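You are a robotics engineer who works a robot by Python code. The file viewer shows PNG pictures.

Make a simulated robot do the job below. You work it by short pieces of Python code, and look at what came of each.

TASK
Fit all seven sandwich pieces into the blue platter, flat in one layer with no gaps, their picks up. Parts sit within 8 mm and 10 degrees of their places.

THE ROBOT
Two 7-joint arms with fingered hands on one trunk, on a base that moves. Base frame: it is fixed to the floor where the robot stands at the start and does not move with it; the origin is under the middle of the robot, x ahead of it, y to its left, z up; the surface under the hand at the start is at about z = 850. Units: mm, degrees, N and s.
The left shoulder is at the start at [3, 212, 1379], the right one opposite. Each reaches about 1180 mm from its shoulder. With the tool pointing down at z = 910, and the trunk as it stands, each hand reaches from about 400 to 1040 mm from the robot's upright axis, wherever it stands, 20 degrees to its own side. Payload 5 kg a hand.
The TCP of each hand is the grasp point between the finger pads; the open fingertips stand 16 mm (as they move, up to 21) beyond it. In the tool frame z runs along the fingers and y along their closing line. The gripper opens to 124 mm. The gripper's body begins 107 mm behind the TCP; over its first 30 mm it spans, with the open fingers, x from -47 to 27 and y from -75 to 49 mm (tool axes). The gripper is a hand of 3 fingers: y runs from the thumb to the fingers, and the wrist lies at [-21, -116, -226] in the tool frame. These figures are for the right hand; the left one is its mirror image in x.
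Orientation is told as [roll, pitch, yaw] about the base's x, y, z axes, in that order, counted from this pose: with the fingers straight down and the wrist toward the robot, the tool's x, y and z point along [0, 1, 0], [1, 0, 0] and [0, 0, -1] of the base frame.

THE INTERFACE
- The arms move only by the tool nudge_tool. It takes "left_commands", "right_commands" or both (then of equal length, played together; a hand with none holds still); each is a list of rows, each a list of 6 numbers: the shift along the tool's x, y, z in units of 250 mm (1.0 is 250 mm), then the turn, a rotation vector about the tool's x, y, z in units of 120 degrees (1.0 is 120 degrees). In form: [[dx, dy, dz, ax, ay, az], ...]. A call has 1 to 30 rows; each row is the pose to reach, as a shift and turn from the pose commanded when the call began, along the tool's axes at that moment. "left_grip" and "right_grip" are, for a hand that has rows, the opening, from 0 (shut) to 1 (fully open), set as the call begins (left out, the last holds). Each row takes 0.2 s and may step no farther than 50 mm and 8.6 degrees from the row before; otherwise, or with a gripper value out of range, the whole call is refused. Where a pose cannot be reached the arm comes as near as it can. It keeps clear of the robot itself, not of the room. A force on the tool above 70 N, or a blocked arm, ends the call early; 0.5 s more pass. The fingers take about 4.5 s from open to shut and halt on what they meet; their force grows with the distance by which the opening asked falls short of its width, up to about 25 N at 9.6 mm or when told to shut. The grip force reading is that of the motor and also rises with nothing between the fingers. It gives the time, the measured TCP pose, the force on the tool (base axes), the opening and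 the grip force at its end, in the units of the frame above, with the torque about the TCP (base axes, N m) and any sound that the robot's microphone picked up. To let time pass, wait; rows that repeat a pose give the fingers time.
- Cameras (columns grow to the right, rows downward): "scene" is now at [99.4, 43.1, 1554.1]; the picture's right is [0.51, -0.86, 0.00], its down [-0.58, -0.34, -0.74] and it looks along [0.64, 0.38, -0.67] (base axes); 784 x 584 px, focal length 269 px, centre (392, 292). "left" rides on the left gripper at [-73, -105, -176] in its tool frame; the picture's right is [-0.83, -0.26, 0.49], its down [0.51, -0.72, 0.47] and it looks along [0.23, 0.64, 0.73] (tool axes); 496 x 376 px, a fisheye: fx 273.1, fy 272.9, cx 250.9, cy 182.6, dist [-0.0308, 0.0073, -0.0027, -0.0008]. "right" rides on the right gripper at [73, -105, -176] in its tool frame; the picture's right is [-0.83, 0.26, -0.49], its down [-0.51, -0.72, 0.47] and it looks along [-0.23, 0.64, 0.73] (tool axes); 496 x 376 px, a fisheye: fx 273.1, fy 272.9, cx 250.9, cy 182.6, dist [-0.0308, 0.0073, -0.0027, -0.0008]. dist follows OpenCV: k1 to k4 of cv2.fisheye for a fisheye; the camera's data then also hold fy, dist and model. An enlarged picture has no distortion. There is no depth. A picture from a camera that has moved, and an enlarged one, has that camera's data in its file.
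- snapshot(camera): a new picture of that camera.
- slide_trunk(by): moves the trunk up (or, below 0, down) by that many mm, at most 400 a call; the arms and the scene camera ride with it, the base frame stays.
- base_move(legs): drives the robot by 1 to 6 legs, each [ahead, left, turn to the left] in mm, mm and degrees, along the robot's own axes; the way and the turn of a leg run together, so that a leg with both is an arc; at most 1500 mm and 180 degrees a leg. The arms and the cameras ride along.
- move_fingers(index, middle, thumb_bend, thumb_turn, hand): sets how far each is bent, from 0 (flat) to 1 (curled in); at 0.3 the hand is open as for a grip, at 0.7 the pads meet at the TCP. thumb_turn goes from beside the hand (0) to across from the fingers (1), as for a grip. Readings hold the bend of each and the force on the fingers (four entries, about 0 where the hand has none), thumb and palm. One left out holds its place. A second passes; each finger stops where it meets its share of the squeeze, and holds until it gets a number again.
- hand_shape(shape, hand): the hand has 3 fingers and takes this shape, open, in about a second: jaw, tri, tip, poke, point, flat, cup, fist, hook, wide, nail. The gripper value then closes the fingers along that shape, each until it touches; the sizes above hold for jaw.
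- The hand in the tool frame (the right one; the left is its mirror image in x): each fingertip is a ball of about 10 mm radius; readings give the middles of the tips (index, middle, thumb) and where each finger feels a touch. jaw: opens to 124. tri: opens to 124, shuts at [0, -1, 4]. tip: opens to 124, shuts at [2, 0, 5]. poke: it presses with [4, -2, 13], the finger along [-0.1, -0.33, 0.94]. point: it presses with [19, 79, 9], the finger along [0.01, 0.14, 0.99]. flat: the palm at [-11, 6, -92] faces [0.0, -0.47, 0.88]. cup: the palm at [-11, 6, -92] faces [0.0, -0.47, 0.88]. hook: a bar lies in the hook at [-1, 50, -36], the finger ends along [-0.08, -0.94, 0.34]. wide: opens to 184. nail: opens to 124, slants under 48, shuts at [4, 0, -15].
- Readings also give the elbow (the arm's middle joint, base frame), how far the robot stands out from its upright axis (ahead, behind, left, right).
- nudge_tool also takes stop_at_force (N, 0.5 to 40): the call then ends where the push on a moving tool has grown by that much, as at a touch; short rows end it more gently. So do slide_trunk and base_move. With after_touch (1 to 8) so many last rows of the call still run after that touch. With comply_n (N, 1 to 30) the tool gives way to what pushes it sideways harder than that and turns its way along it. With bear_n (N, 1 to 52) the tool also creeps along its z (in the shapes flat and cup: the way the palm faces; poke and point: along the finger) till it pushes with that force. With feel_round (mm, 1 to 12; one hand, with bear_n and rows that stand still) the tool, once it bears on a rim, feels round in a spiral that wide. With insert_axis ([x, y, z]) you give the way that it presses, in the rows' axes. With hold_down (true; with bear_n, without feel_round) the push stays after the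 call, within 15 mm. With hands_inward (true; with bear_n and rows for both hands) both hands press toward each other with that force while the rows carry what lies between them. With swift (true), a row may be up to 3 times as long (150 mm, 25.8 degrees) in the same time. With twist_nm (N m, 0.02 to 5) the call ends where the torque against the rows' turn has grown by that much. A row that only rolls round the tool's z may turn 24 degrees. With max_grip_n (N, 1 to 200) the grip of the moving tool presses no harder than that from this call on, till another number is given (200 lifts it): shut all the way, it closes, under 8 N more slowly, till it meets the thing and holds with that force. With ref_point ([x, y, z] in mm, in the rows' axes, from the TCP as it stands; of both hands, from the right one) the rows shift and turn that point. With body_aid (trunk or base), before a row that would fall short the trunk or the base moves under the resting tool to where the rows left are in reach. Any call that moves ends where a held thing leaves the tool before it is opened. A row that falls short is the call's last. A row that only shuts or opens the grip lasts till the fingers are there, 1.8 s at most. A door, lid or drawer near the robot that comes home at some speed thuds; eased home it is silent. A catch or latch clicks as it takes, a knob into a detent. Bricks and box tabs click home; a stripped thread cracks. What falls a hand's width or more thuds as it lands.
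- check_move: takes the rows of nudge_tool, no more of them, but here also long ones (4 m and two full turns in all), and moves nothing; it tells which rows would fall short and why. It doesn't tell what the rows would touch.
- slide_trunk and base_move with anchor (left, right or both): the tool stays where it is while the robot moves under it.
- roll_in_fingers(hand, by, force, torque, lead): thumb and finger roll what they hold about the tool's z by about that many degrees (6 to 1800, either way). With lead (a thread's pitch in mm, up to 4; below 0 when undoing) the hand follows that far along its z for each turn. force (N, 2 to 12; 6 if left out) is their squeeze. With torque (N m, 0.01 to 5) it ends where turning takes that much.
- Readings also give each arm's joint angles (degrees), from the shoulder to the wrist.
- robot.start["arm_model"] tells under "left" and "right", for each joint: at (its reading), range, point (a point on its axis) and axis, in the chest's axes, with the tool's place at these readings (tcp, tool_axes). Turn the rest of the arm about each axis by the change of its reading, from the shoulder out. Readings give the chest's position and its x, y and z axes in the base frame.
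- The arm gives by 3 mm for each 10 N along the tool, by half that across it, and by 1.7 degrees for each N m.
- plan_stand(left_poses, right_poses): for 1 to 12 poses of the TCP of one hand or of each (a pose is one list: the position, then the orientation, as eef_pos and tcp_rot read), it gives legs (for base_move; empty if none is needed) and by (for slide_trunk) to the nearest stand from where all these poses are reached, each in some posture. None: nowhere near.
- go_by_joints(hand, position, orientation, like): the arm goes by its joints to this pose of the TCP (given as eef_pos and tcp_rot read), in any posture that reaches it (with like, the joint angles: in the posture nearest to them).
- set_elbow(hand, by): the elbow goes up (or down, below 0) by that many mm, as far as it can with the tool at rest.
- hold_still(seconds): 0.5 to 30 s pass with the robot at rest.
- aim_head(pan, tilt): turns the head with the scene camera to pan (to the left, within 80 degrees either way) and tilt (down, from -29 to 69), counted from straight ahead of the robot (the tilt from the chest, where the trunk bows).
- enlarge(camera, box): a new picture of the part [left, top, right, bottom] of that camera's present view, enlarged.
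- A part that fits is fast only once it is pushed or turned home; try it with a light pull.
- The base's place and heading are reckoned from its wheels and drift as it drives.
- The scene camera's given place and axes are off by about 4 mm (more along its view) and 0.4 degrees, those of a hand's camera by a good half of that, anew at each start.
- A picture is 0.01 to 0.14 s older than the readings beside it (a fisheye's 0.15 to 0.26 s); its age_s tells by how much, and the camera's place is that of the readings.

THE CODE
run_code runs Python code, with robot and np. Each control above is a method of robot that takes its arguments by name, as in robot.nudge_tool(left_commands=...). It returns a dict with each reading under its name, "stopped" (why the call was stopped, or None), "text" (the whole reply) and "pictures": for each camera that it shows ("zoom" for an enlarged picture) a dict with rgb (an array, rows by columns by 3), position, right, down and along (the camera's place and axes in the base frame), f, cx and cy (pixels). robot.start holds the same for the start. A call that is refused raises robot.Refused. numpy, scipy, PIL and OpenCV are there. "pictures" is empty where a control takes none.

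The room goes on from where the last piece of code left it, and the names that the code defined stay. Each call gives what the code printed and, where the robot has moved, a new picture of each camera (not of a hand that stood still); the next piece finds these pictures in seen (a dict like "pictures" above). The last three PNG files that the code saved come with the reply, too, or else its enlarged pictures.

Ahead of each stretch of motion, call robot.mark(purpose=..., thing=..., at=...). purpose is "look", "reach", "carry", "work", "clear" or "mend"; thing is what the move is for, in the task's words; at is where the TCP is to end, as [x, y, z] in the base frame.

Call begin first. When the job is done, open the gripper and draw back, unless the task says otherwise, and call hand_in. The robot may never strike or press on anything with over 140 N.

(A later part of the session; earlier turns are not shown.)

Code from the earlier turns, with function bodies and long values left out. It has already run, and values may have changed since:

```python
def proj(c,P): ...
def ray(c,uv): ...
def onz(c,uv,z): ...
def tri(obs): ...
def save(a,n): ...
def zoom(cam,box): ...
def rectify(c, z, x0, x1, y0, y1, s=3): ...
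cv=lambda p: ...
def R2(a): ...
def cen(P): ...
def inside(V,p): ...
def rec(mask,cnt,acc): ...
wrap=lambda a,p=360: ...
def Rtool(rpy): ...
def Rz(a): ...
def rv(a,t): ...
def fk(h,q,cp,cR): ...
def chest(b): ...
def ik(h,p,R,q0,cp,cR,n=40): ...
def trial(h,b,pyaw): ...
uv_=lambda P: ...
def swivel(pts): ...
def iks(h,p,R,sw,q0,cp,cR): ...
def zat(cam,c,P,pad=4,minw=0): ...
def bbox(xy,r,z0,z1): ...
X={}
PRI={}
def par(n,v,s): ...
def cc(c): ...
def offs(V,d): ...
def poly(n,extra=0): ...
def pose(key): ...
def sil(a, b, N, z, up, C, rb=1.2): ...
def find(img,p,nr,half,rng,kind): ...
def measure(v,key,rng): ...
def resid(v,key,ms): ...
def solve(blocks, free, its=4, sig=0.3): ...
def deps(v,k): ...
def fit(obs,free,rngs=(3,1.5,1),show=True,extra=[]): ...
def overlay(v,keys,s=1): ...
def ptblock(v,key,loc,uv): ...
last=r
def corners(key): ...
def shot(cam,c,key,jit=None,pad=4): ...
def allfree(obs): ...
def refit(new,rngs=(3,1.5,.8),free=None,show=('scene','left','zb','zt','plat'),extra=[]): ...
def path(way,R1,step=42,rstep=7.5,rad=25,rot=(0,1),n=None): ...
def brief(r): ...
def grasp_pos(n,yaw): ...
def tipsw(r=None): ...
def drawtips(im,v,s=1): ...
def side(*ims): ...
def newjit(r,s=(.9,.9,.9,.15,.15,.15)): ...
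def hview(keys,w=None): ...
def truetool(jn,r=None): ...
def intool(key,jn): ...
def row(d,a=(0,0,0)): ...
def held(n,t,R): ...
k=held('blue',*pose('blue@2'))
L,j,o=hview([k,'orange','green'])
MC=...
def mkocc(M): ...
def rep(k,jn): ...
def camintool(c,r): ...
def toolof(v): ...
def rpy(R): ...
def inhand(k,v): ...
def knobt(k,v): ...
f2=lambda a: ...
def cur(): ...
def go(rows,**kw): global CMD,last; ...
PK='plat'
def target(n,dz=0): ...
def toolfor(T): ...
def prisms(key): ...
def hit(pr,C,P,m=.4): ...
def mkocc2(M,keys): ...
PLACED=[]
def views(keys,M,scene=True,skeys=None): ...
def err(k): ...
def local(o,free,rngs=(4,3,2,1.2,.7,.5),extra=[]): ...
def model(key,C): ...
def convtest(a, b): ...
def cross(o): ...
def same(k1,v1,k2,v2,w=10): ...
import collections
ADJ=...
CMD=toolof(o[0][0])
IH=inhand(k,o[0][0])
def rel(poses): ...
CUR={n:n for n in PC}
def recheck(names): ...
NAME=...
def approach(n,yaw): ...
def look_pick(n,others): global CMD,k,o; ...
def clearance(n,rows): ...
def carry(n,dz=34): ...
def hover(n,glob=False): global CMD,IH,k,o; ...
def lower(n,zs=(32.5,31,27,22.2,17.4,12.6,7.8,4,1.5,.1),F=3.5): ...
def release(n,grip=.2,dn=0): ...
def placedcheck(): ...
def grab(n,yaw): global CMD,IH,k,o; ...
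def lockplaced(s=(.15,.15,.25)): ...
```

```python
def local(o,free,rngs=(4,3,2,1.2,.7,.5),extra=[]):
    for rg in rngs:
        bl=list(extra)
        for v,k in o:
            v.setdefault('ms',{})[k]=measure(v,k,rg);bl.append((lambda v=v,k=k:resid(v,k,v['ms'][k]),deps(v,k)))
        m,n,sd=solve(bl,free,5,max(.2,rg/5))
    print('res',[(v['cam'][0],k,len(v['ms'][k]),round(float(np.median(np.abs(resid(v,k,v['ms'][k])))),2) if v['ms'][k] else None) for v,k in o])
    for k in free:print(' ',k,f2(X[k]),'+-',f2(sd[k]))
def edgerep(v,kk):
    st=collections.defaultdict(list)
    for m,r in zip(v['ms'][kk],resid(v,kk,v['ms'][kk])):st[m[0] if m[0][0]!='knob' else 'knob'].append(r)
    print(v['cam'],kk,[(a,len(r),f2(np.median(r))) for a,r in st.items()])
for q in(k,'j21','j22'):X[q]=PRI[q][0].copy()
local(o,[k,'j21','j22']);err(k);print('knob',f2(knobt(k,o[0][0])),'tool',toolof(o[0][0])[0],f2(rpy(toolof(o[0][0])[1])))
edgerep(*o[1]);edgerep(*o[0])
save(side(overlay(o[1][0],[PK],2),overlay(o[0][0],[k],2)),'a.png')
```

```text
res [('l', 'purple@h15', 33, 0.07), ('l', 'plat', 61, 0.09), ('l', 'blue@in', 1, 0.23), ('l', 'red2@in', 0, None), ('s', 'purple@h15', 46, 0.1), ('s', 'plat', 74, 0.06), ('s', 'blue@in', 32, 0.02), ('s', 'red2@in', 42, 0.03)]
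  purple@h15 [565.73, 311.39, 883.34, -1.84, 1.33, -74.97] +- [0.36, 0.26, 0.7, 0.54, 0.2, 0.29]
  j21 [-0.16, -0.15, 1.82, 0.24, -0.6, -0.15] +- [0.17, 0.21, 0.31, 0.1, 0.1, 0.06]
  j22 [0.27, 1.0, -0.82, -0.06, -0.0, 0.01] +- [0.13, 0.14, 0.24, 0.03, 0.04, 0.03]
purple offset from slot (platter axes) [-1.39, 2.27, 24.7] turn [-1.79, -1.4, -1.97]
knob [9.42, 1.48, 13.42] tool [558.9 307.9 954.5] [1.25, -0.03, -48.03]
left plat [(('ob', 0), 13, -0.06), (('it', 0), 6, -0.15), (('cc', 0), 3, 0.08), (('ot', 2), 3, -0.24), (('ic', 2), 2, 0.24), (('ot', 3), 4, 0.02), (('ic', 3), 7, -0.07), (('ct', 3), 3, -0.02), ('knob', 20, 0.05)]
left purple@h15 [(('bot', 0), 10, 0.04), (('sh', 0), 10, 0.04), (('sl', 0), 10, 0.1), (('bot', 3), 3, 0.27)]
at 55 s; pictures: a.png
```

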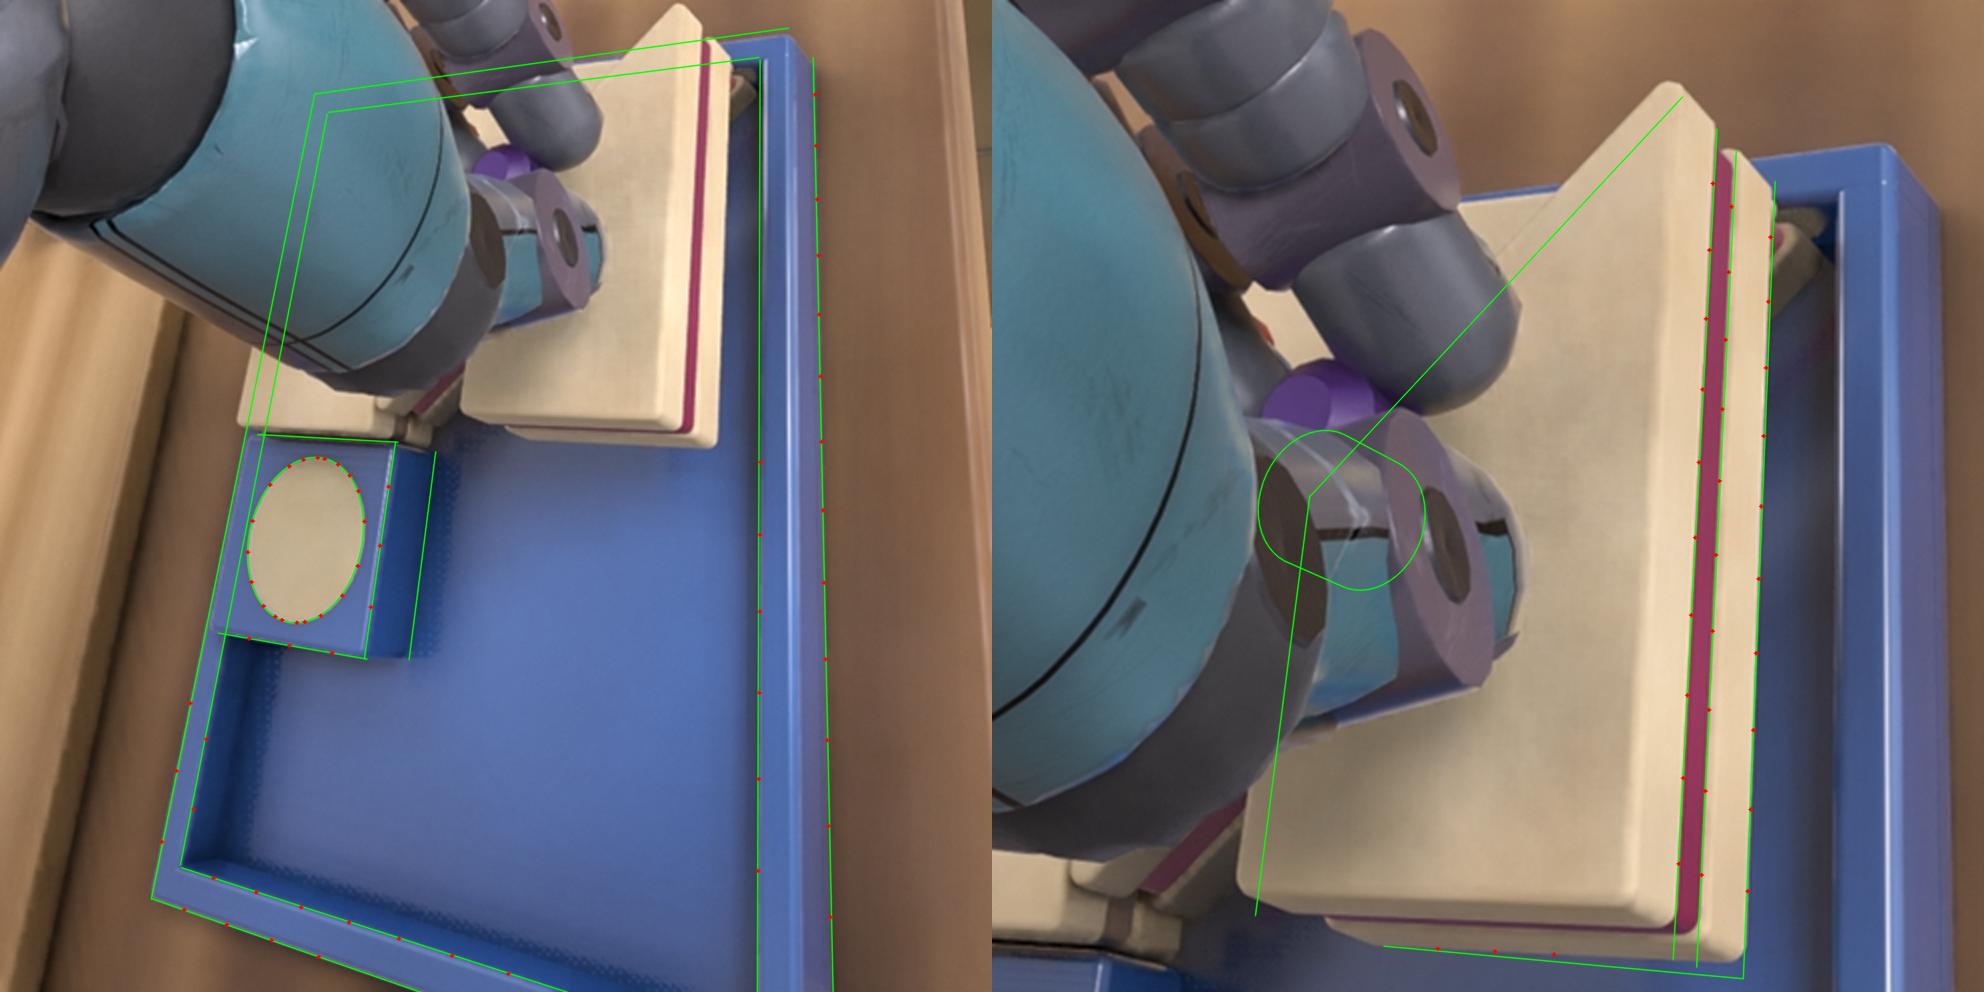

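```python
def measure(v,key,rng):
    c=cc(v);t,R=pose(key);C=R.T@(c['position']-t);L,K=model(key,C);out=[];img=v['rgb'].astype(np.float32)
    sc=c['f']/((t+[0,0,20]-c['position'])@c['along'])
    ok=lambda P,k:True if 'occ' not in v else v['occ'](c,key,P,k)
    for id_,(A,B,vis) in L.items():
        if not vis:continue
        ln=np.linalg.norm(B-A);ns=max(3,int(ln/(9 if key[:4]=='plat' else 8)));mg=4.5 if key[:4]=='plat' else 6.5
        for s in np.linspace(mg,ln-mg,ns)/ln:
            P=A+s*(B-A)
            if id_[0] in('it','ic','ot') and id_[1]==2 and X['td'][5]-9<P[0]<X['td'][6]+9:continue
            e=(B-A)/ln*2.5;uv=proj(c,np.array([P-e,P,P+e])@R.T+t);d=uv[2]-uv[0];hl=np.linalg.norm(d)/2;d/=2*hl
            if not(0<uv[1,0]<img.shape[1] and 0<uv[1,1]<img.shape[0]) or not ok(R@P+t,id_[0]):continue
            nr=np.array([-d[1],d[0]]);q=find(img,uv[1],nr,hl,rng*sc,id_[0])
            if q is not None: out.append((id_,s,q,nr/sc*(.4 if id_[0] in('ic','it','cc','cb','ct') else .7 if id_[0]=='bot' else 1)))
    U=proj(c,K@R.T+t)
    for a in np.arange(20)*np.pi/10:
        nr=np.array([np.cos(a),np.sin(a)]);i=np.argmax(U@nr)
        if not(ok(R@K[i]+t,'knob') or ('@h' in key and v['cam']=='left' and nr[1]<-.5)):continue
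        q=find(img,U[i],nr,1.5,rng*sc,'knob')
        if q is not None: out.append((('knob',i),0,q,nr/sc*.8))
    return out
def knobprior(k,v,z0):
    tp=np.array(last['left_fingertips']);kp=np.array([tp[:2,0].mean()+.1,(tp[:2,1].mean()+tp[2,1])/2+2.8,z0])
    return (lambda:np.tile((knobt(k,v)-kp)/[.6,.7,.7]*.2/10,100),[k,v['jit']])
import io,contextlib
def fithover(o,k,z0):
    m=len(o)//2;jl,js=o[0][0]['jit'],o[m][0]['jit'];t0,R0=PRED
    st=[(o[i][0],q) for i in(0,1,m,m+1) for q in[PK]+PLACED]+[o[i] for i in range(len(o)) if i not in(0,1,m,m+1)]
    hd=[(o[i][0],k) for i in(0,1,m,m+1)];kp=[knobprior(k,o[0][0],z0)]
    with contextlib.redirect_stdout(io.StringIO()):
        local(st,[jl,js],(3,2,1,.6))
        p,R=toolof(o[0][0]);kk=held(k.split('@')[0],p+R@t0,R@R0);X[k]=X[kk].copy();PRI[k]=(X[k].copy(),np.array([3,3,2,1.5,1.5,5]))
        local(hd,[k],(3,2,1,.6),kp)
    with contextlib.redirect_stdout(io.StringIO()) as s:local(st+hd,[k,jl,js]+PLACED,(.6,.5),kp)
    print('\n'.join(s.getvalue().split('\n')[1:4]))
    print([(v['cam'][0],q,len(v['ms'][q]),f2(np.median(np.abs(resid(v,q,v['ms'][q]))))) for v,q in(o[0],o[1],o[m],o[m+1]) if v['ms'][q]])
    for q in PLACED+[k]:err(q)
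    print('knob',f2(knobt(k,o[0][0])),'tool',toolof(o[0][0])[0],f2(rpy(toolof(o[0][0])[1])))
    save(np.vstack([side(overlay(o[0][0],[k]),overlay(o[m][0],[k])),side(overlay(o[1][0],[PK]),overlay(o[m+1][0],[PK]))]),'a.png')
PRED=IH
for q in('j21','j22'):X[q]=PRI[q][0].copy()
X['j22'][:3]=[.25,.9,-.8]
fithover(o,k,3.7)
```

```text
purple@h15 [562.37, 310.28, 894.15, 2.32, 2.17, -72.58] +- [0.11, 0.12, 0.22, 0.13, 0.15, 0.09]
  j21 [0.68, -0.55, 3.53, 0.09, -0.0, 0.08] +- [0.13, 0.17, 0.17, 0.07, 0.07, 0.04]
  j22 [0.14, 0.97, -0.87, -0.04, -0.06, -0.02] +- [0.11, 0.15, 0.23, 0.03, 0.03, 0.03]
[('l', 'purple@h15', 47, 0.03), ('l', 'plat', 98, 0.04), ('s', 'purple@h15', 7, 0.23), ('s', 'plat', 106, 0.03)]
blue offset from slot (platter axes) [-0.96, 0.03, 0.0] turn [0.0, 0.0, -0.07]
red2 offset from slot (platter axes) [0.24, 0.74, 0.0] turn [0.0, 0.0, -0.54]
purple offset from slot (platter axes) [-1.31, -1.27, 35.51] turn [-1.39, 2.86, 0.41]
knob [3.85, 2.94, 4.19] tool [559.7 307.5 956.2] [0.71, 0.26, -47.8]
at 55 s; pictures: a.png
```

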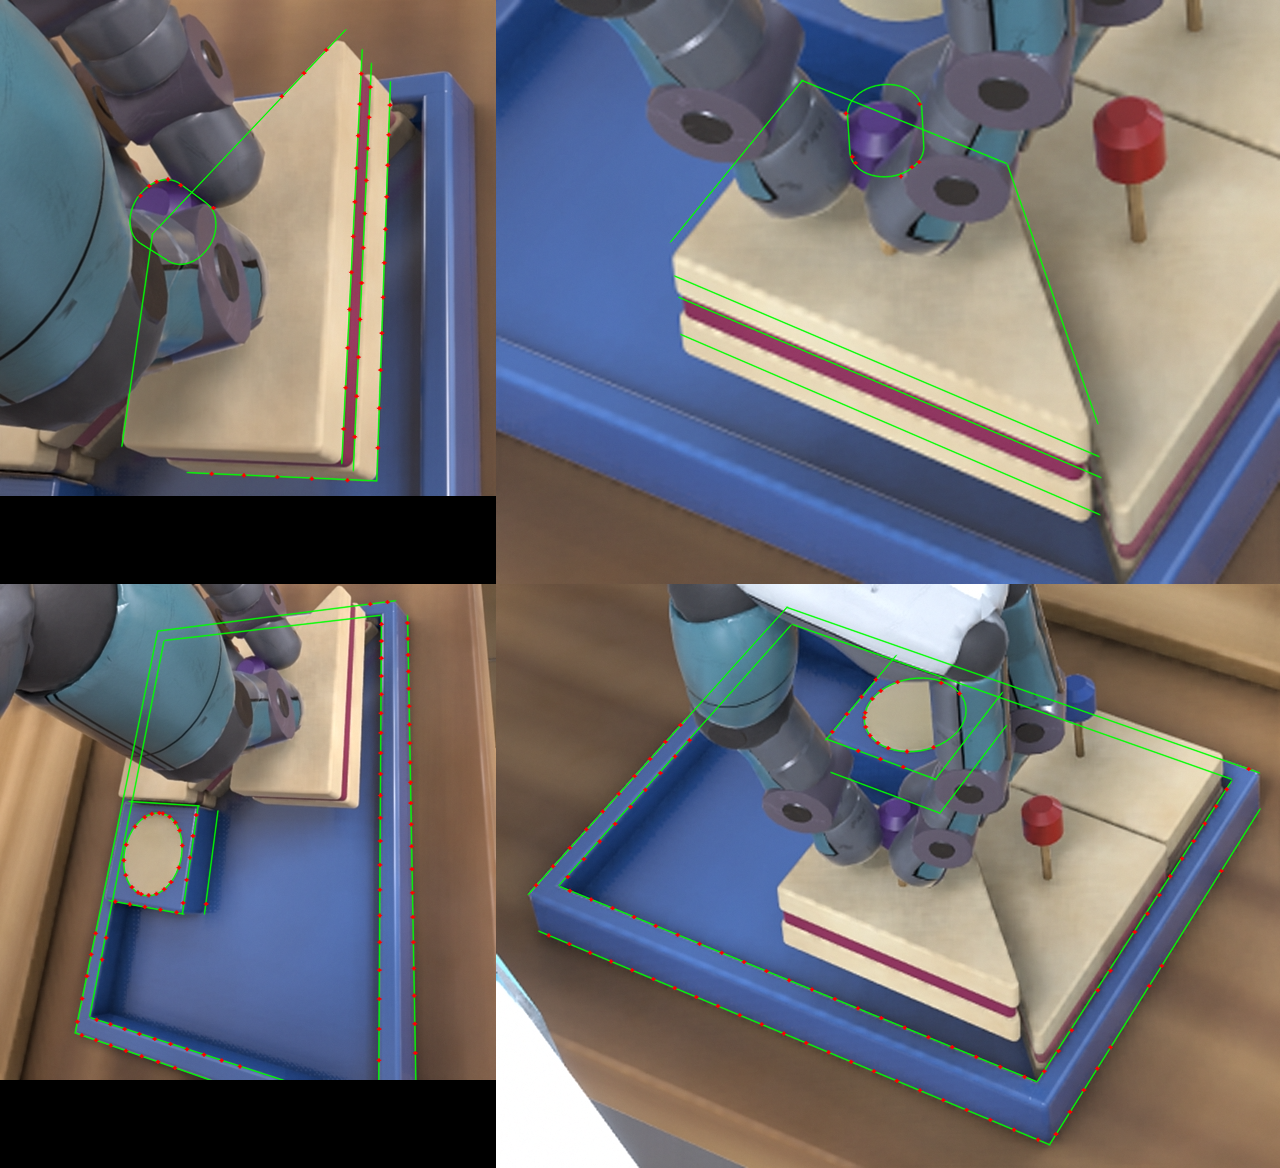

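```python
print([ (v['cam'],v['age_s'],v['position']) for v,_ in o[:1]+o[4:5]])
oold=o
def hover(n,z0=None):
    global CMD,IH,k,o,PRED
    k=held(n,CMD[0]+CMD[1]@IH[0],CMD[1]@IH[1]);PRED=IH
    o,jl,js=views([k,PK]+PLACED,MC);X[js][:3]=[.25,.9,-.8]
    fithover(o,k,z0 or Z0)
    CMD=toolof(o[0][0]);IH=inhand(k,o[0][0])
Z0=3.7
hover('purple')
print([ (v['cam'],v['age_s'],v['position']) for v,_ in o[:1]+o[4:5]])
print(robot.snapshot(camera='left')['text'][:300])
```

```text
[('left', 0.213, array([ 433.1,  334.9, 1128. ])), ('scene', 0.025, array([ 244.9, -147.6, 1561. ]))]
  purple@h17 [562.37, 310.26, 894.18, 2.3, 2.17, -72.59] +- [0.11, 0.12, 0.22, 0.13, 0.16, 0.09]
  j23 [0.67, -0.54, 3.56, 0.09, -0.0, 0.08] +- [0.13, 0.17, 0.17, 0.07, 0.07, 0.04]
  j24 [0.16, 1.01, -0.9, -0.04, -0.06, -0.02] +- [0.11, 0.15, 0.24, 0.03, 0.03, 0.03]
[('l', 'purple@h17', 47, 0.03), ('l', 'plat', 98, 0.04), ('s', 'purple@h17', 7, 0.27), ('s', 'plat', 108, 0.03)]
blue offset from slot (platter axes) [-0.97, 0.01, 0.0] turn [0.0, 0.0, -0.08]
red2 offset from slot (platter axes) [0.23, 0.73, 0.0] turn [0.0, 0.0, -0.55]
purple offset from slot (platter axes) [-1.29, -1.27, 35.54] turn [-1.39, 2.84, 0.4]
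knob [3.86, 2.95, 4.18] tool [559.7 307.5 956.2] [0.71, 0.26, -47.8]
[('left', 0.213, array([ 433.1,  334.9, 1128. ])), ('scene', 0.025, array([ 244.9, -147.6, 1561. ]))]
taken
at 55 s; pictures: a.png
```

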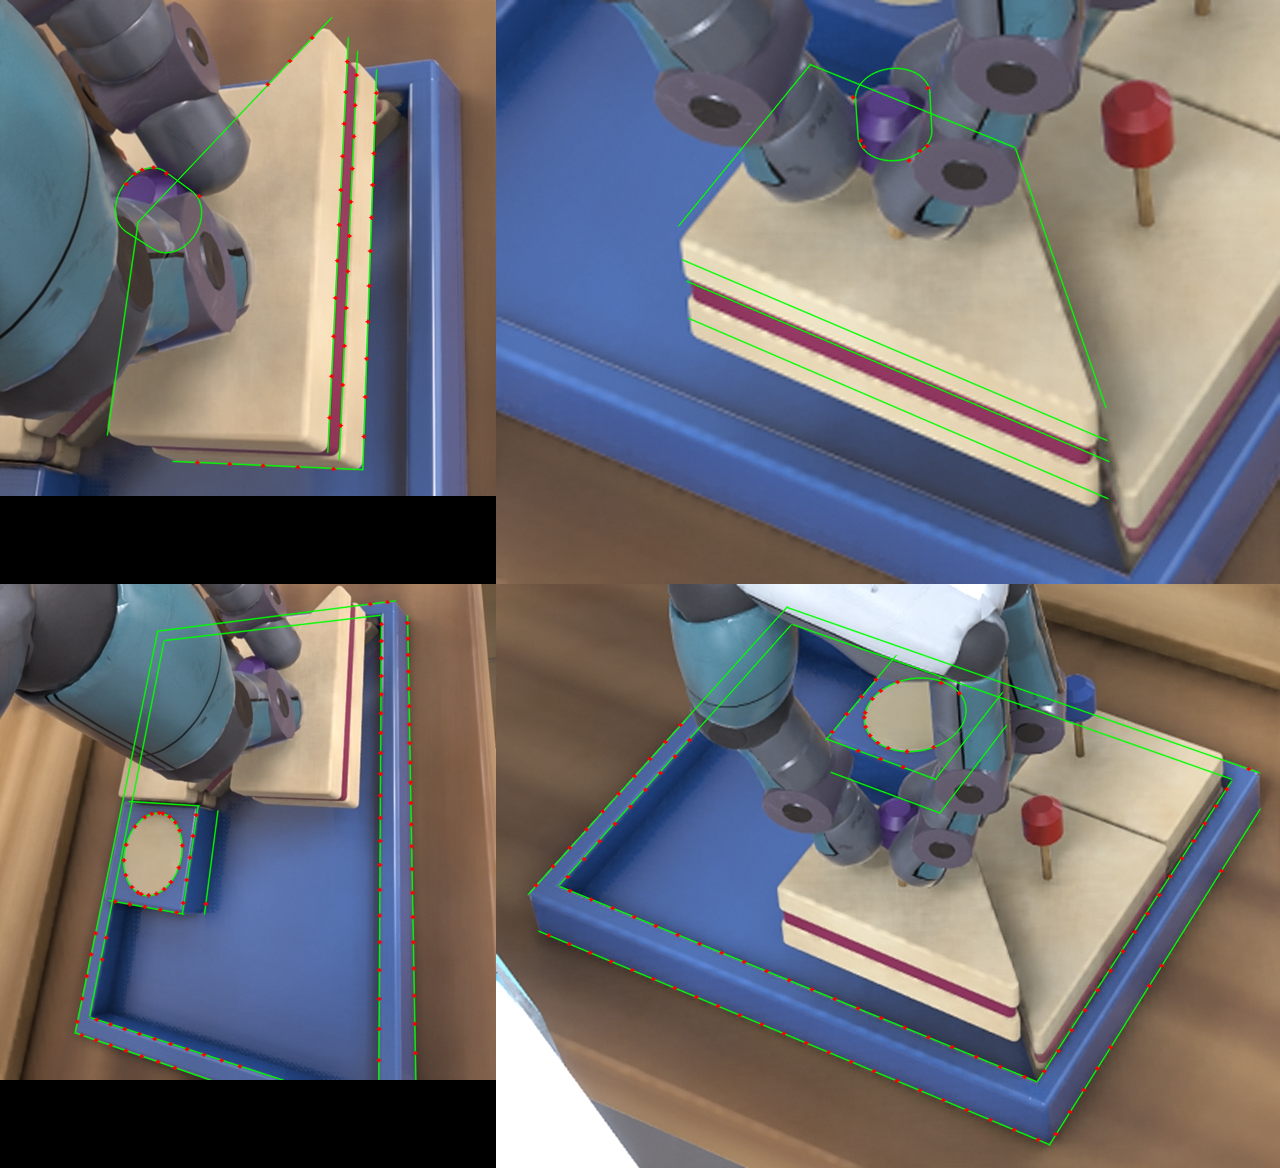

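```python
last=robot.hold_still(seconds=0.5);brief(last)
hover('purple')
```

```text
t 55.1 stop None pos [558.8, 308.5, 952.3] rot [0.8, 0.0, -47.8] F [-0.1, -0.1, 0.0] w 3.8 g 7.6 ff [3.5, 4.2, 0.0, 0.1, 6.6, 0.0]
  tips [[-9.2, 11.3, 4.6], [16.1, 11.7, 4.7], [0.3, -10.7, 2.5]] q [-16.5, 33.1, 45.7, 116.8, 74.7, -92.8, -51.3] elbow uv [ 182.7  261.  1011.9] chest [137.2, -199.8, 1382.2]
   ['left_mean force: [-0.03, 0.51, -0.74]', 'left_touch: [[-2.7, 6.5, 5.5], [9.2, 6.7, 4.7], [2.2, -3.2, 4.3]]', 'right_mean force: [-0.05, 0.13, -0.18]']
  purple@h19 [562.05, 310.49, 890.43, 2.02, 1.75, -72.74] +- [0.08, 0.1, 0.16, 0.1, 0.11, 0.07]
  j25 [0.31, -0.37, -1.03, -0.12, -0.09, 0.04] +- [0.1, 0.15, 0.15, 0.07, 0.06, 0.04]
  j26 [0.14, 0.94, -0.83, -0.03, -0.05, -0.01] +- [0.11, 0.14, 0.23, 0.03, 0.03, 0.03]
[('l', 'purple@h19', 48, 0.06), ('l', 'plat', 97, 0.04), ('s', 'purple@h19', 54, 0.06), ('s', 'plat', 104, 0.04)]
blue offset from slot (platter axes) [-0.94, 0.06, 0.0] turn [0.0, 0.0, -0.14]
red2 offset from slot (platter axes) [0.27, 0.75, 0.0] turn [0.0, 0.0, -0.56]
purple offset from slot (platter axes) [-1.6, -1.51, 31.8] turn [-1.08, 2.44, 0.26]
knob [3.56, 2.45, 3.55] tool [559.5 307.8 951.9] [0.69, 0.07, -47.83]
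at 55 s; pictures: scene, a.png
```

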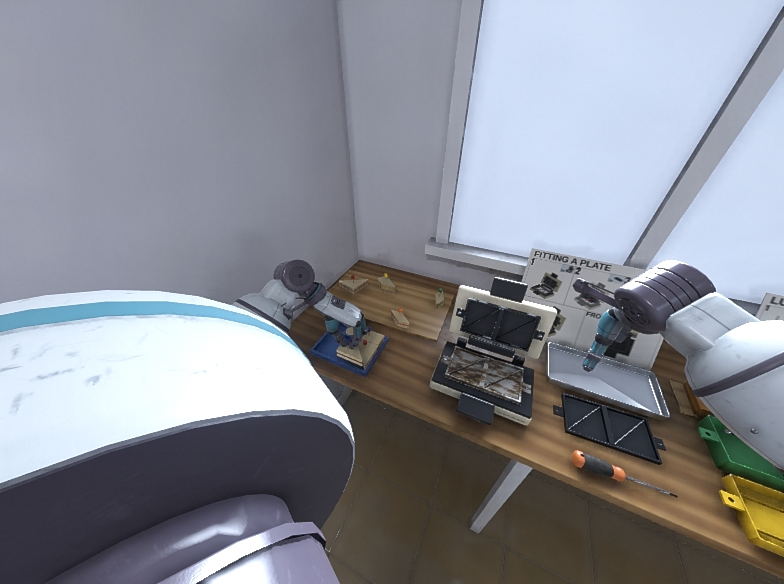

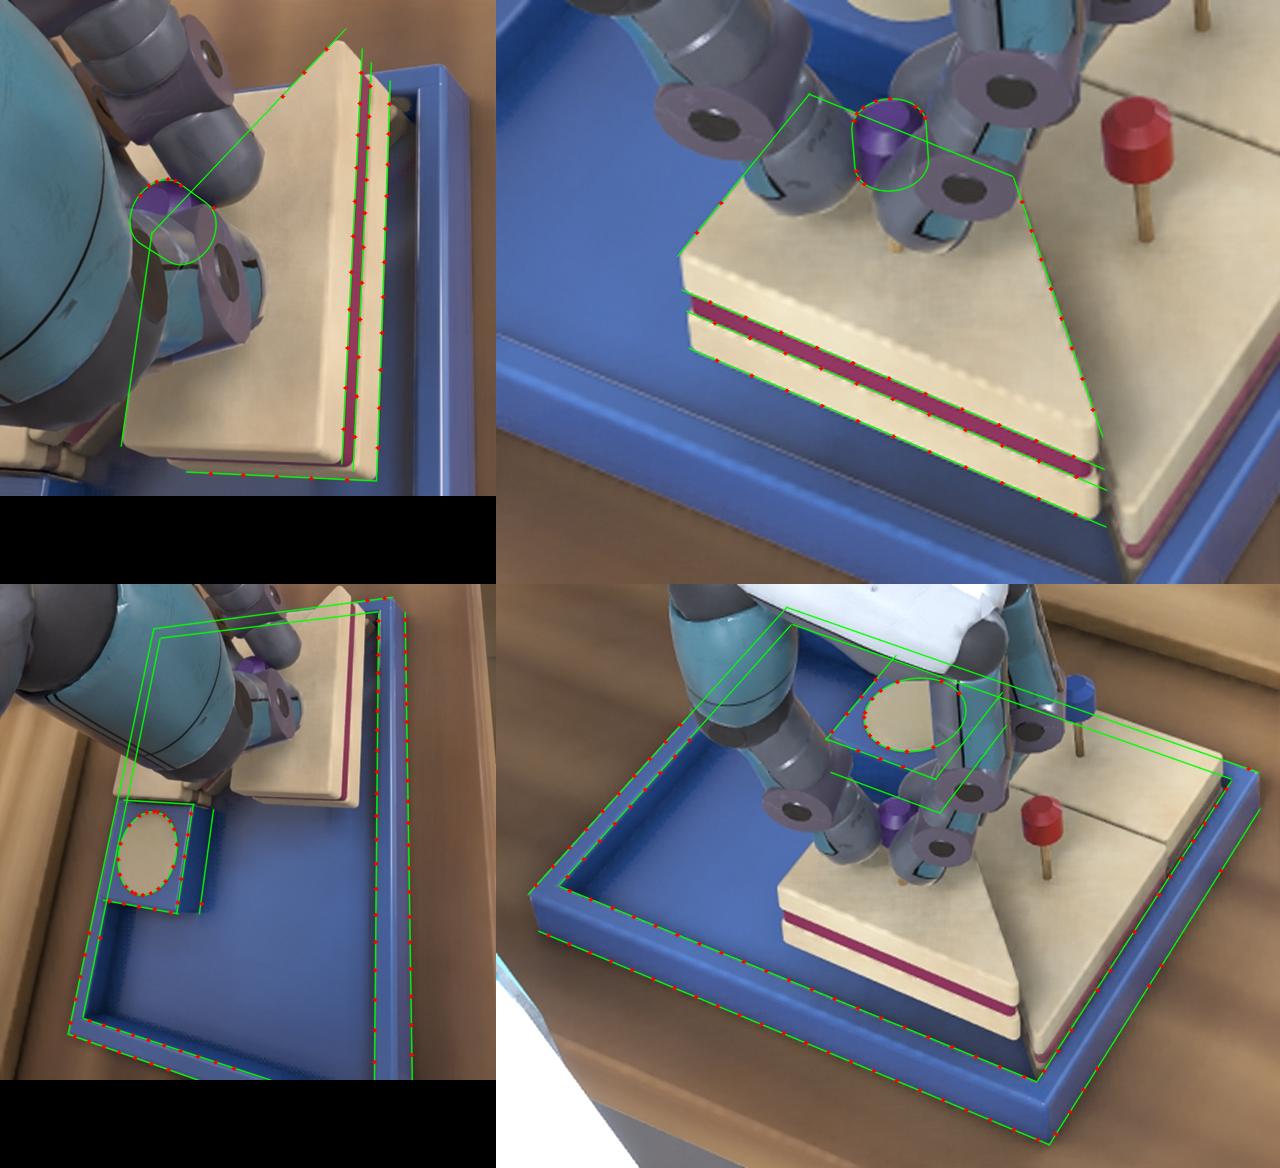

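```python
_path=path
def path(*a,**kw):
    r=np.array(_path(*a,**kw));prev=r[-2] if len(r)>1 else np.zeros(6)
    return np.vstack([r[:-1],r[-1]+.03*(prev-r[-1]),r[-1]]).tolist()
def lower(n,zs=(32,30.5,27,22.2,17.4,12.6,7.8,4,1.3,.2,.1),F=3.5):
    go(rel([toolfor(target(n,z)) for z in zs]),stop_at_force=F);hover(n)
ADJ['purple']=(.5,.15)
lower('purple')
```

```text
t 57.7 stop None pos [558.8, 311.2, 920.9] rot [0.9, -2.4, -47.9] F [-0.7, 0.3, -0.4] w 4.6 g 5.8 ff [3.1, 3.6, 0.1, 0.0, 4.5, 0.0]
  tips [[-8.1, 11.6, 3.8], [16.0, 11.1, 4.0], [-0.5, -12.4, 3.3]] q [-16.8, 30.7, 45.1, 114.1, 74.9, -90.0, -55.7] elbow uv [ 172.4  247.6 1004.7] chest [137.3, -199.9, 1382.2]
   ['left_touch: [[-1.9, 6.8, 4.7], [9.5, 7.0, 4.3], [3.2, -3.7, 4.3]]', "left joints allow a turn about the tool's z of: [160.0, -330.0]"]
  aim [559.7 309.1 920.1] [0.63, -2.6, -48.09]
  purple@h21 [565.29, 310.03, 859.75, 0.11, -0.2, -71.26] +- [0.08, 0.1, 0.14, 0.12, 0.12, 0.08]
  j27 [0.49, -0.4, -0.18, -0.1, -0.04, 0.08] +- [0.09, 0.13, 0.15, 0.07, 0.07, 0.04]
  j28 [0.29, 0.84, -0.95, 0.01, -0.07, -0.02] +- [0.11, 0.14, 0.23, 0.03, 0.04, 0.03]
[('l', 'purple@h21', 35, 0.09), ('l', 'plat', 88, 0.08), ('s', 'purple@h21', 46, 0.07), ('s', 'plat', 86, 0.05)]
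blue offset from slot (platter axes) [-0.89, -0.03, 0.0] turn [0.0, 0.0, -0.15]
red2 offset from slot (platter axes) [0.48, 0.78, 0.0] turn [0.0, 0.0, -0.19]
purple offset from slot (platter axes) [-0.12, 1.3, 1.11] turn [0.23, 0.04, 1.74]
knob [3.6, 2.01, 3.21] tool [561.  309.1 920.8] [0.71, -2.39, -47.85]
at 58 s; pictures: scene, left, a.png
```

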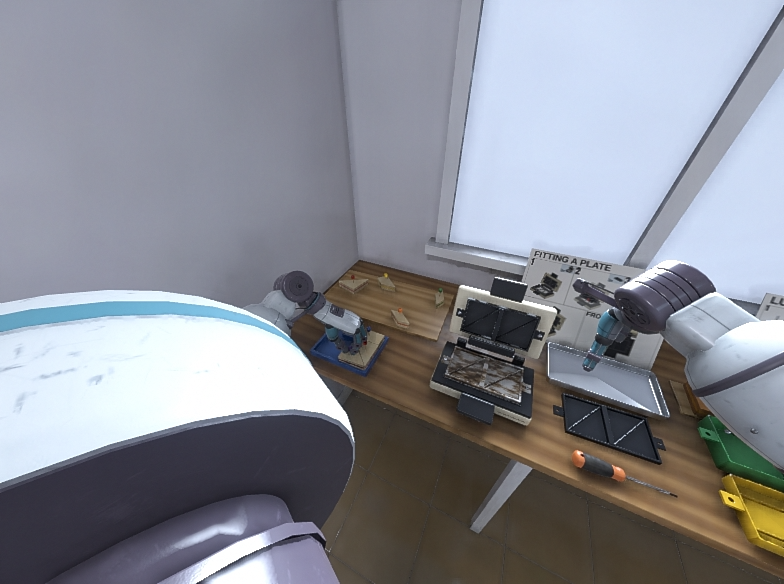

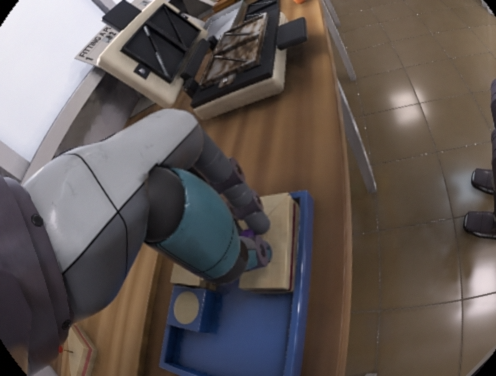

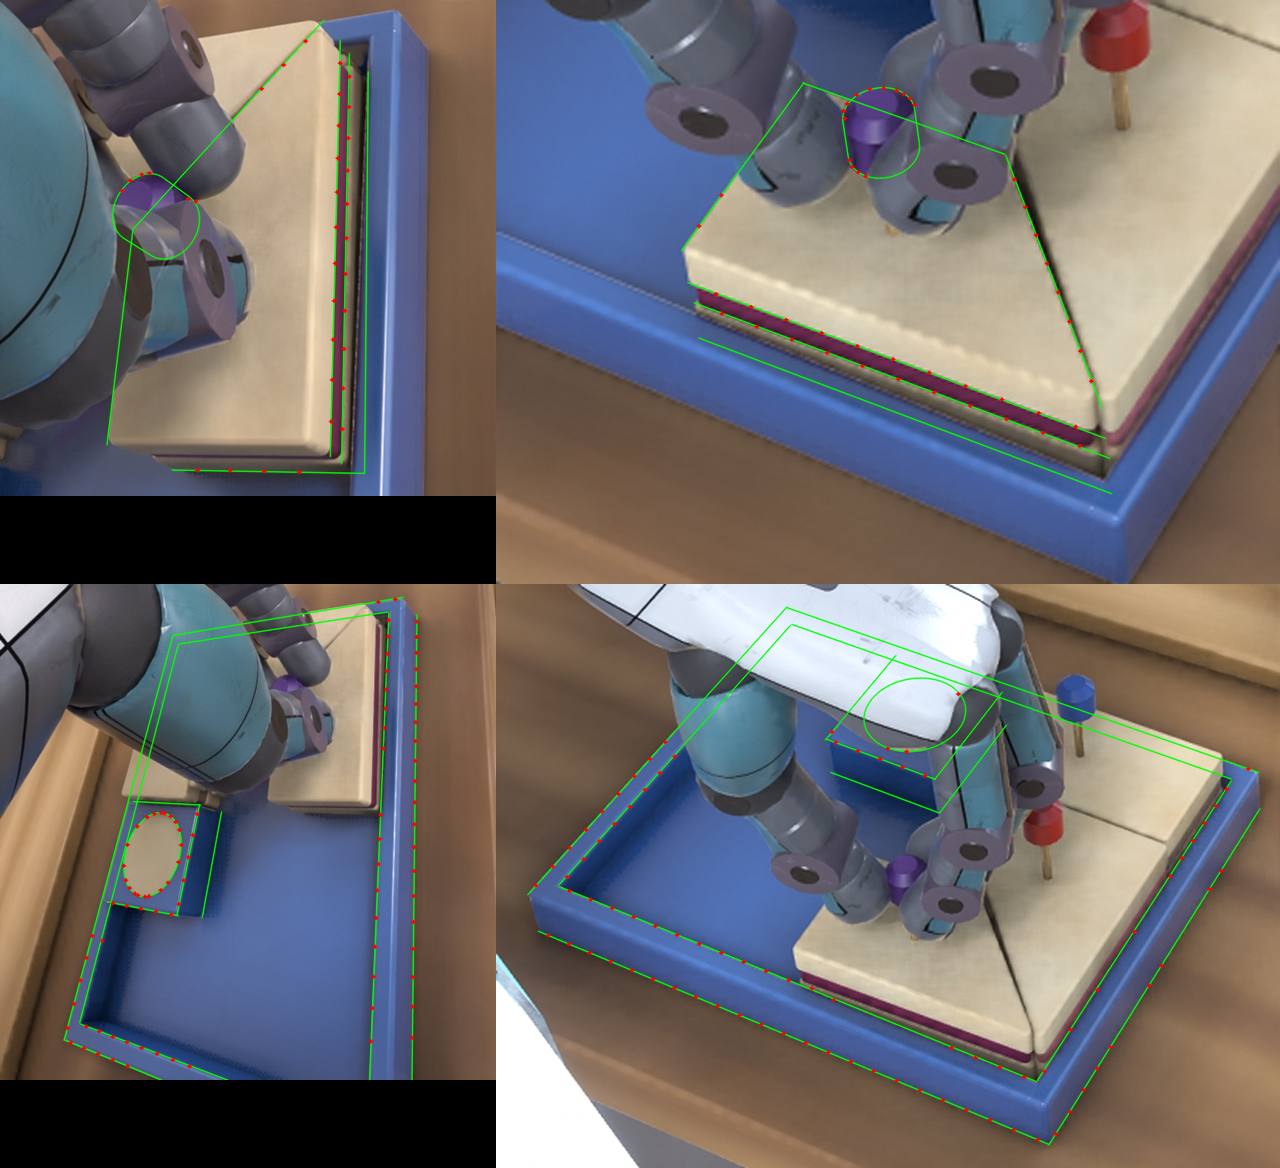

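```python
def seat(n,z=.3):
    T=toolfor(target(n,z));T1=toolfor(target(n,z+.2));go(rel([T1,T]),stop_at_force=3.5);hover(n)
ADJ['purple']=(1.0,-.5)
seat('purple')
```

```text
t 58.6 stop None pos [558.4, 308.2, 920.7] rot [0.6, -2.3, -49.9] F [-0.2, 0.9, -0.4] w 4.5 g 6.5 ff [3.1, 3.4, 0.0, 0.1, 4.7, 0.0]
  tips [[-8.7, 10.2, 5.3], [16.0, 11.1, 4.0], [-0.5, -12.4, 3.3]] q [-16.8, 31.3, 44.8, 113.6, 76.0, -90.8, -57.0] elbow uv [ 174.7  253.3 1004.1] chest [137.2, -199.9, 1382.2]
   ['left_touch: [[-2.2, 7.4, 4.2], [8.5, 7.9, 4.3], [1.9, -3.4, 4.0]]', "left joints allow a turn about the tool's z of: [160.0, -330.0]"]
  aim [559.5 308.1 920. ] [0.48, -2.34, -49.58]
  purple@h23 [563.98, 308.99, 859.13, 0.04, -0.32, -72.54] +- [0.09, 0.09, 0.13, 0.11, 0.13, 0.08]
  j29 [1.02, 0.04, -0.53, 0.17, -0.14, 0.08] +- [0.09, 0.13, 0.15, 0.07, 0.07, 0.04]
  j30 [0.31, 1.06, -1.08, -0.01, -0.04, 0.01] +- [0.11, 0.15, 0.23, 0.03, 0.04, 0.03]
[('l', 'purple@h23', 33, 0.06), ('l', 'plat', 85, 0.08), ('s', 'purple@h23', 37, 0.05), ('s', 'plat', 90, 0.05)]
blue offset from slot (platter axes) [-0.96, -0.06, 0.0] turn [0.0, 0.0, -0.1]
red2 offset from slot (platter axes) [0.41, 0.8, 0.0] turn [0.0, 0.0, -0.21]
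purple offset from slot (platter axes) [-0.01, 0.39, 0.49] turn [0.32, -0.06, 0.46]
knob [3.72, 1.93, 2.95] tool [559.5 308.1 920. ] [0.65, -2.29, -49.84]
at 59 s; pictures: scene, a.png
```

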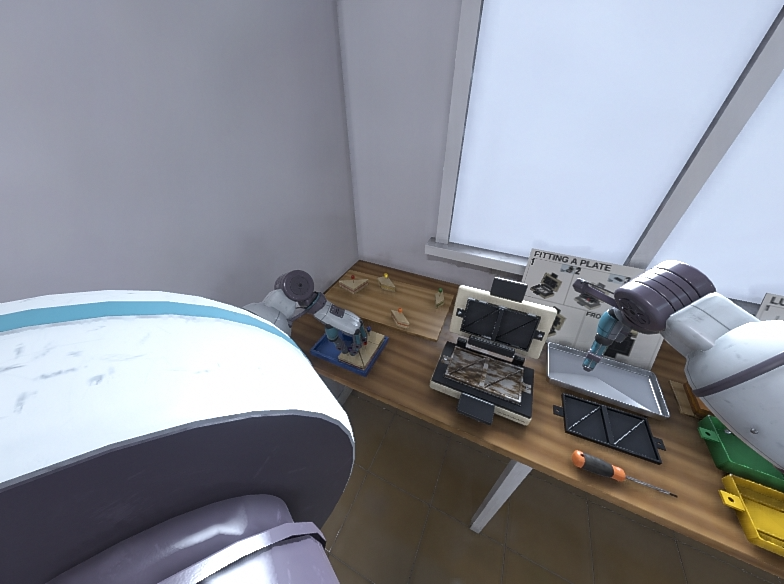

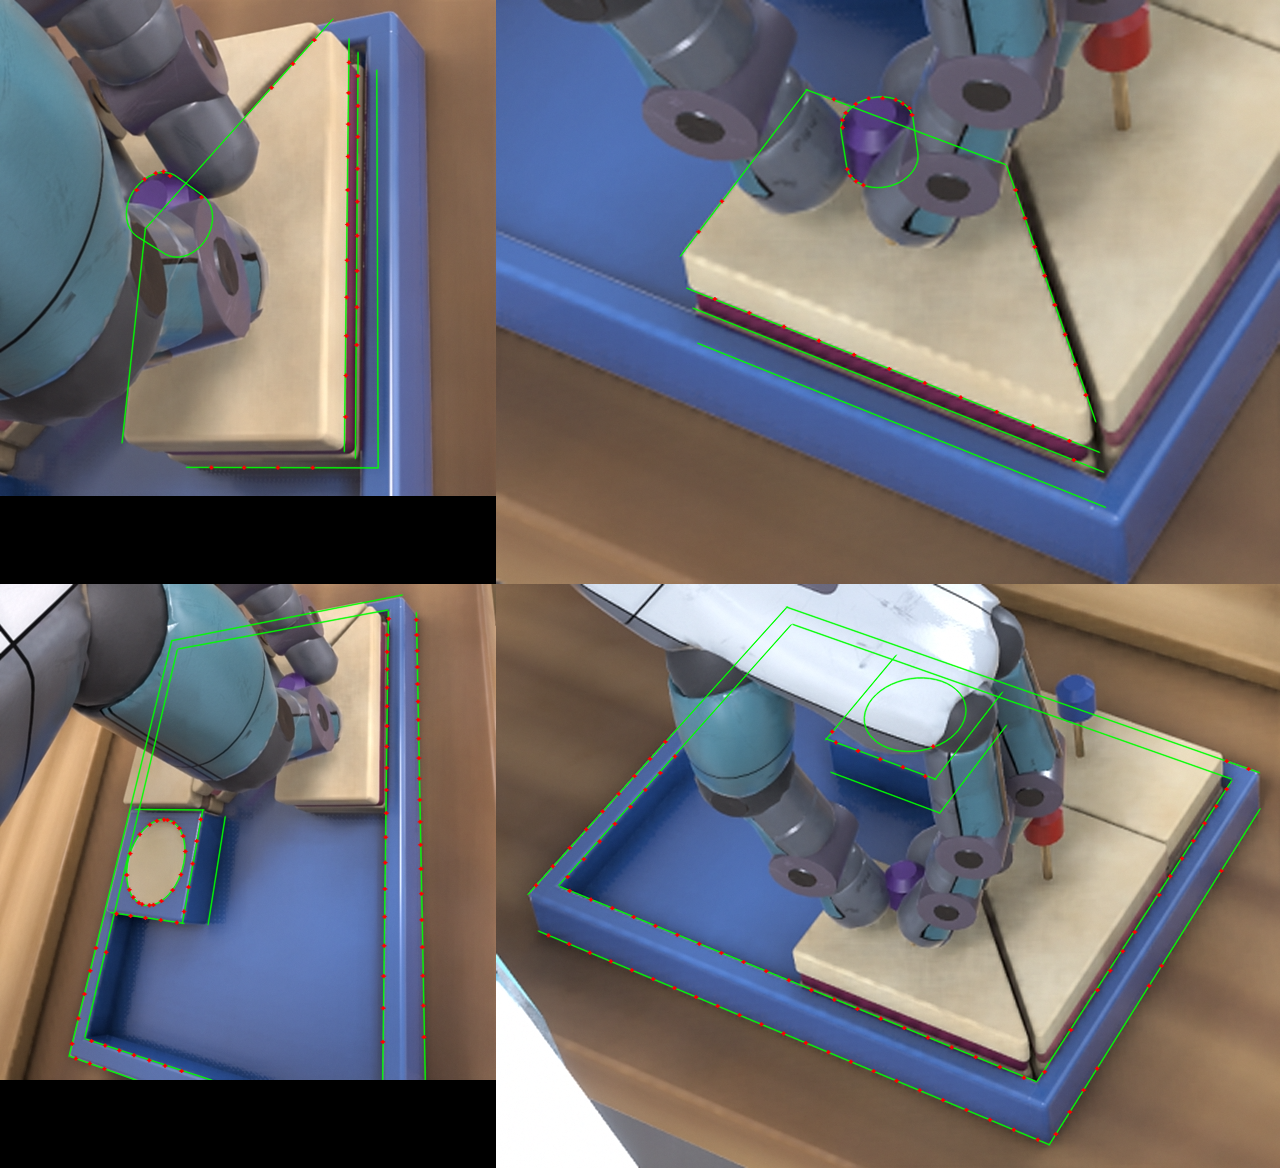

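```python
recheck(['yellow','red1'])
release('purple');approach('yellow',24)
look_pick('yellow',['green','orange'])
```

```text
res [('s', 'yellow@b25', 73, 0.03), ('s', 'red1@b26', 102, 0.03), ('s', 'plat', 93, 0.05)]
  j31 [0.03, 0.7, -0.44, -0.03, -0.03, -0.01] +- [0.12, 0.16, 0.26, 0.03, 0.03, 0.03]
  yellow@b25 [923.17, 497.04, -114.72] +- [0.24, 0.26, 0.11]
  red1@b26 [822.15, 589.43, 2.7] +- [0.2, 0.24, 0.08]
yellow moved [-0.35, 0.09, -0.0]
red1 moved [-0.34, 0.1, 0.03]
t 61.4 stop None pos [558.3, 308.4, 950.4] rot [0.6, -2.3, -49.8] F [0.1, -1.0, 0.1] w 25.1 g 0.0 ff [0.0, 0.0, 0.0, 0.0, 0.1, 0.0]
  tips [[-8.5, 22.2, 4.8], [14.9, 22.9, 5.1], [0.3, -22.8, 3.6]] q [-16.2, 32.5, 46.8, 115.7, 77.6, -93.0, -54.4] elbow uv [ 182.4  256.8 1010.4] chest [139.2, -201.6, 1380.6]
   ["left joints allow a turn about the tool's z of: [160.0, -330.0]"]
  aim [559.5 308.1 950. ] [0.65, -2.29, -49.84]
t 65.1 stop None pos [923.4, 496.2, 953.2] rot [-0.3, 0.0, 23.8] F [0.7, -0.2, 0.0] w 25.1 g 0.0 ff [0.0, 0.0, 0.1, 0.1, 0.0, 0.0]
  tips [[-8.5, 22.2, 4.8], [14.9, 22.9, 5.1], [0.3, -22.8, 3.6]] q [32.1, 41.8, 16.7, 68.4, 26.2, -70.3, 4.0] elbow uv [ 478.3  169.7 1078.8] chest [137.3, -201.3, 1380.9]
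   ["left joints allow a turn about the tool's z of: [70.0, -110.0]"]
  aim [924.9 493.7 952.2] [0.0, 0.0, 24.0]
res [('l', 'yellow@b27', 32, 0.01), ('l', 'green', 44, 0.02), ('l', 'orange', 41, 0.12)]
  yellow@b27 [923.33, 496.48, -114.73] +- [0.18, 0.16, 0.13]
  j32 [0.93, -1.02, 0.16, -0.14, -0.01, 0.17] +- [0.19, 0.07, 0.25, 0.06, 0.06, 0.03]
moved [-0.19, -0.46, -0.01]
aim was [924.9 493.7 952.2]
knob [2.94, -0.17, 29.56] tool [924.7 494.1 952.5] [-0.49, 0.22, 23.85]
at 65 s; pictures: scene, left, a.png
```

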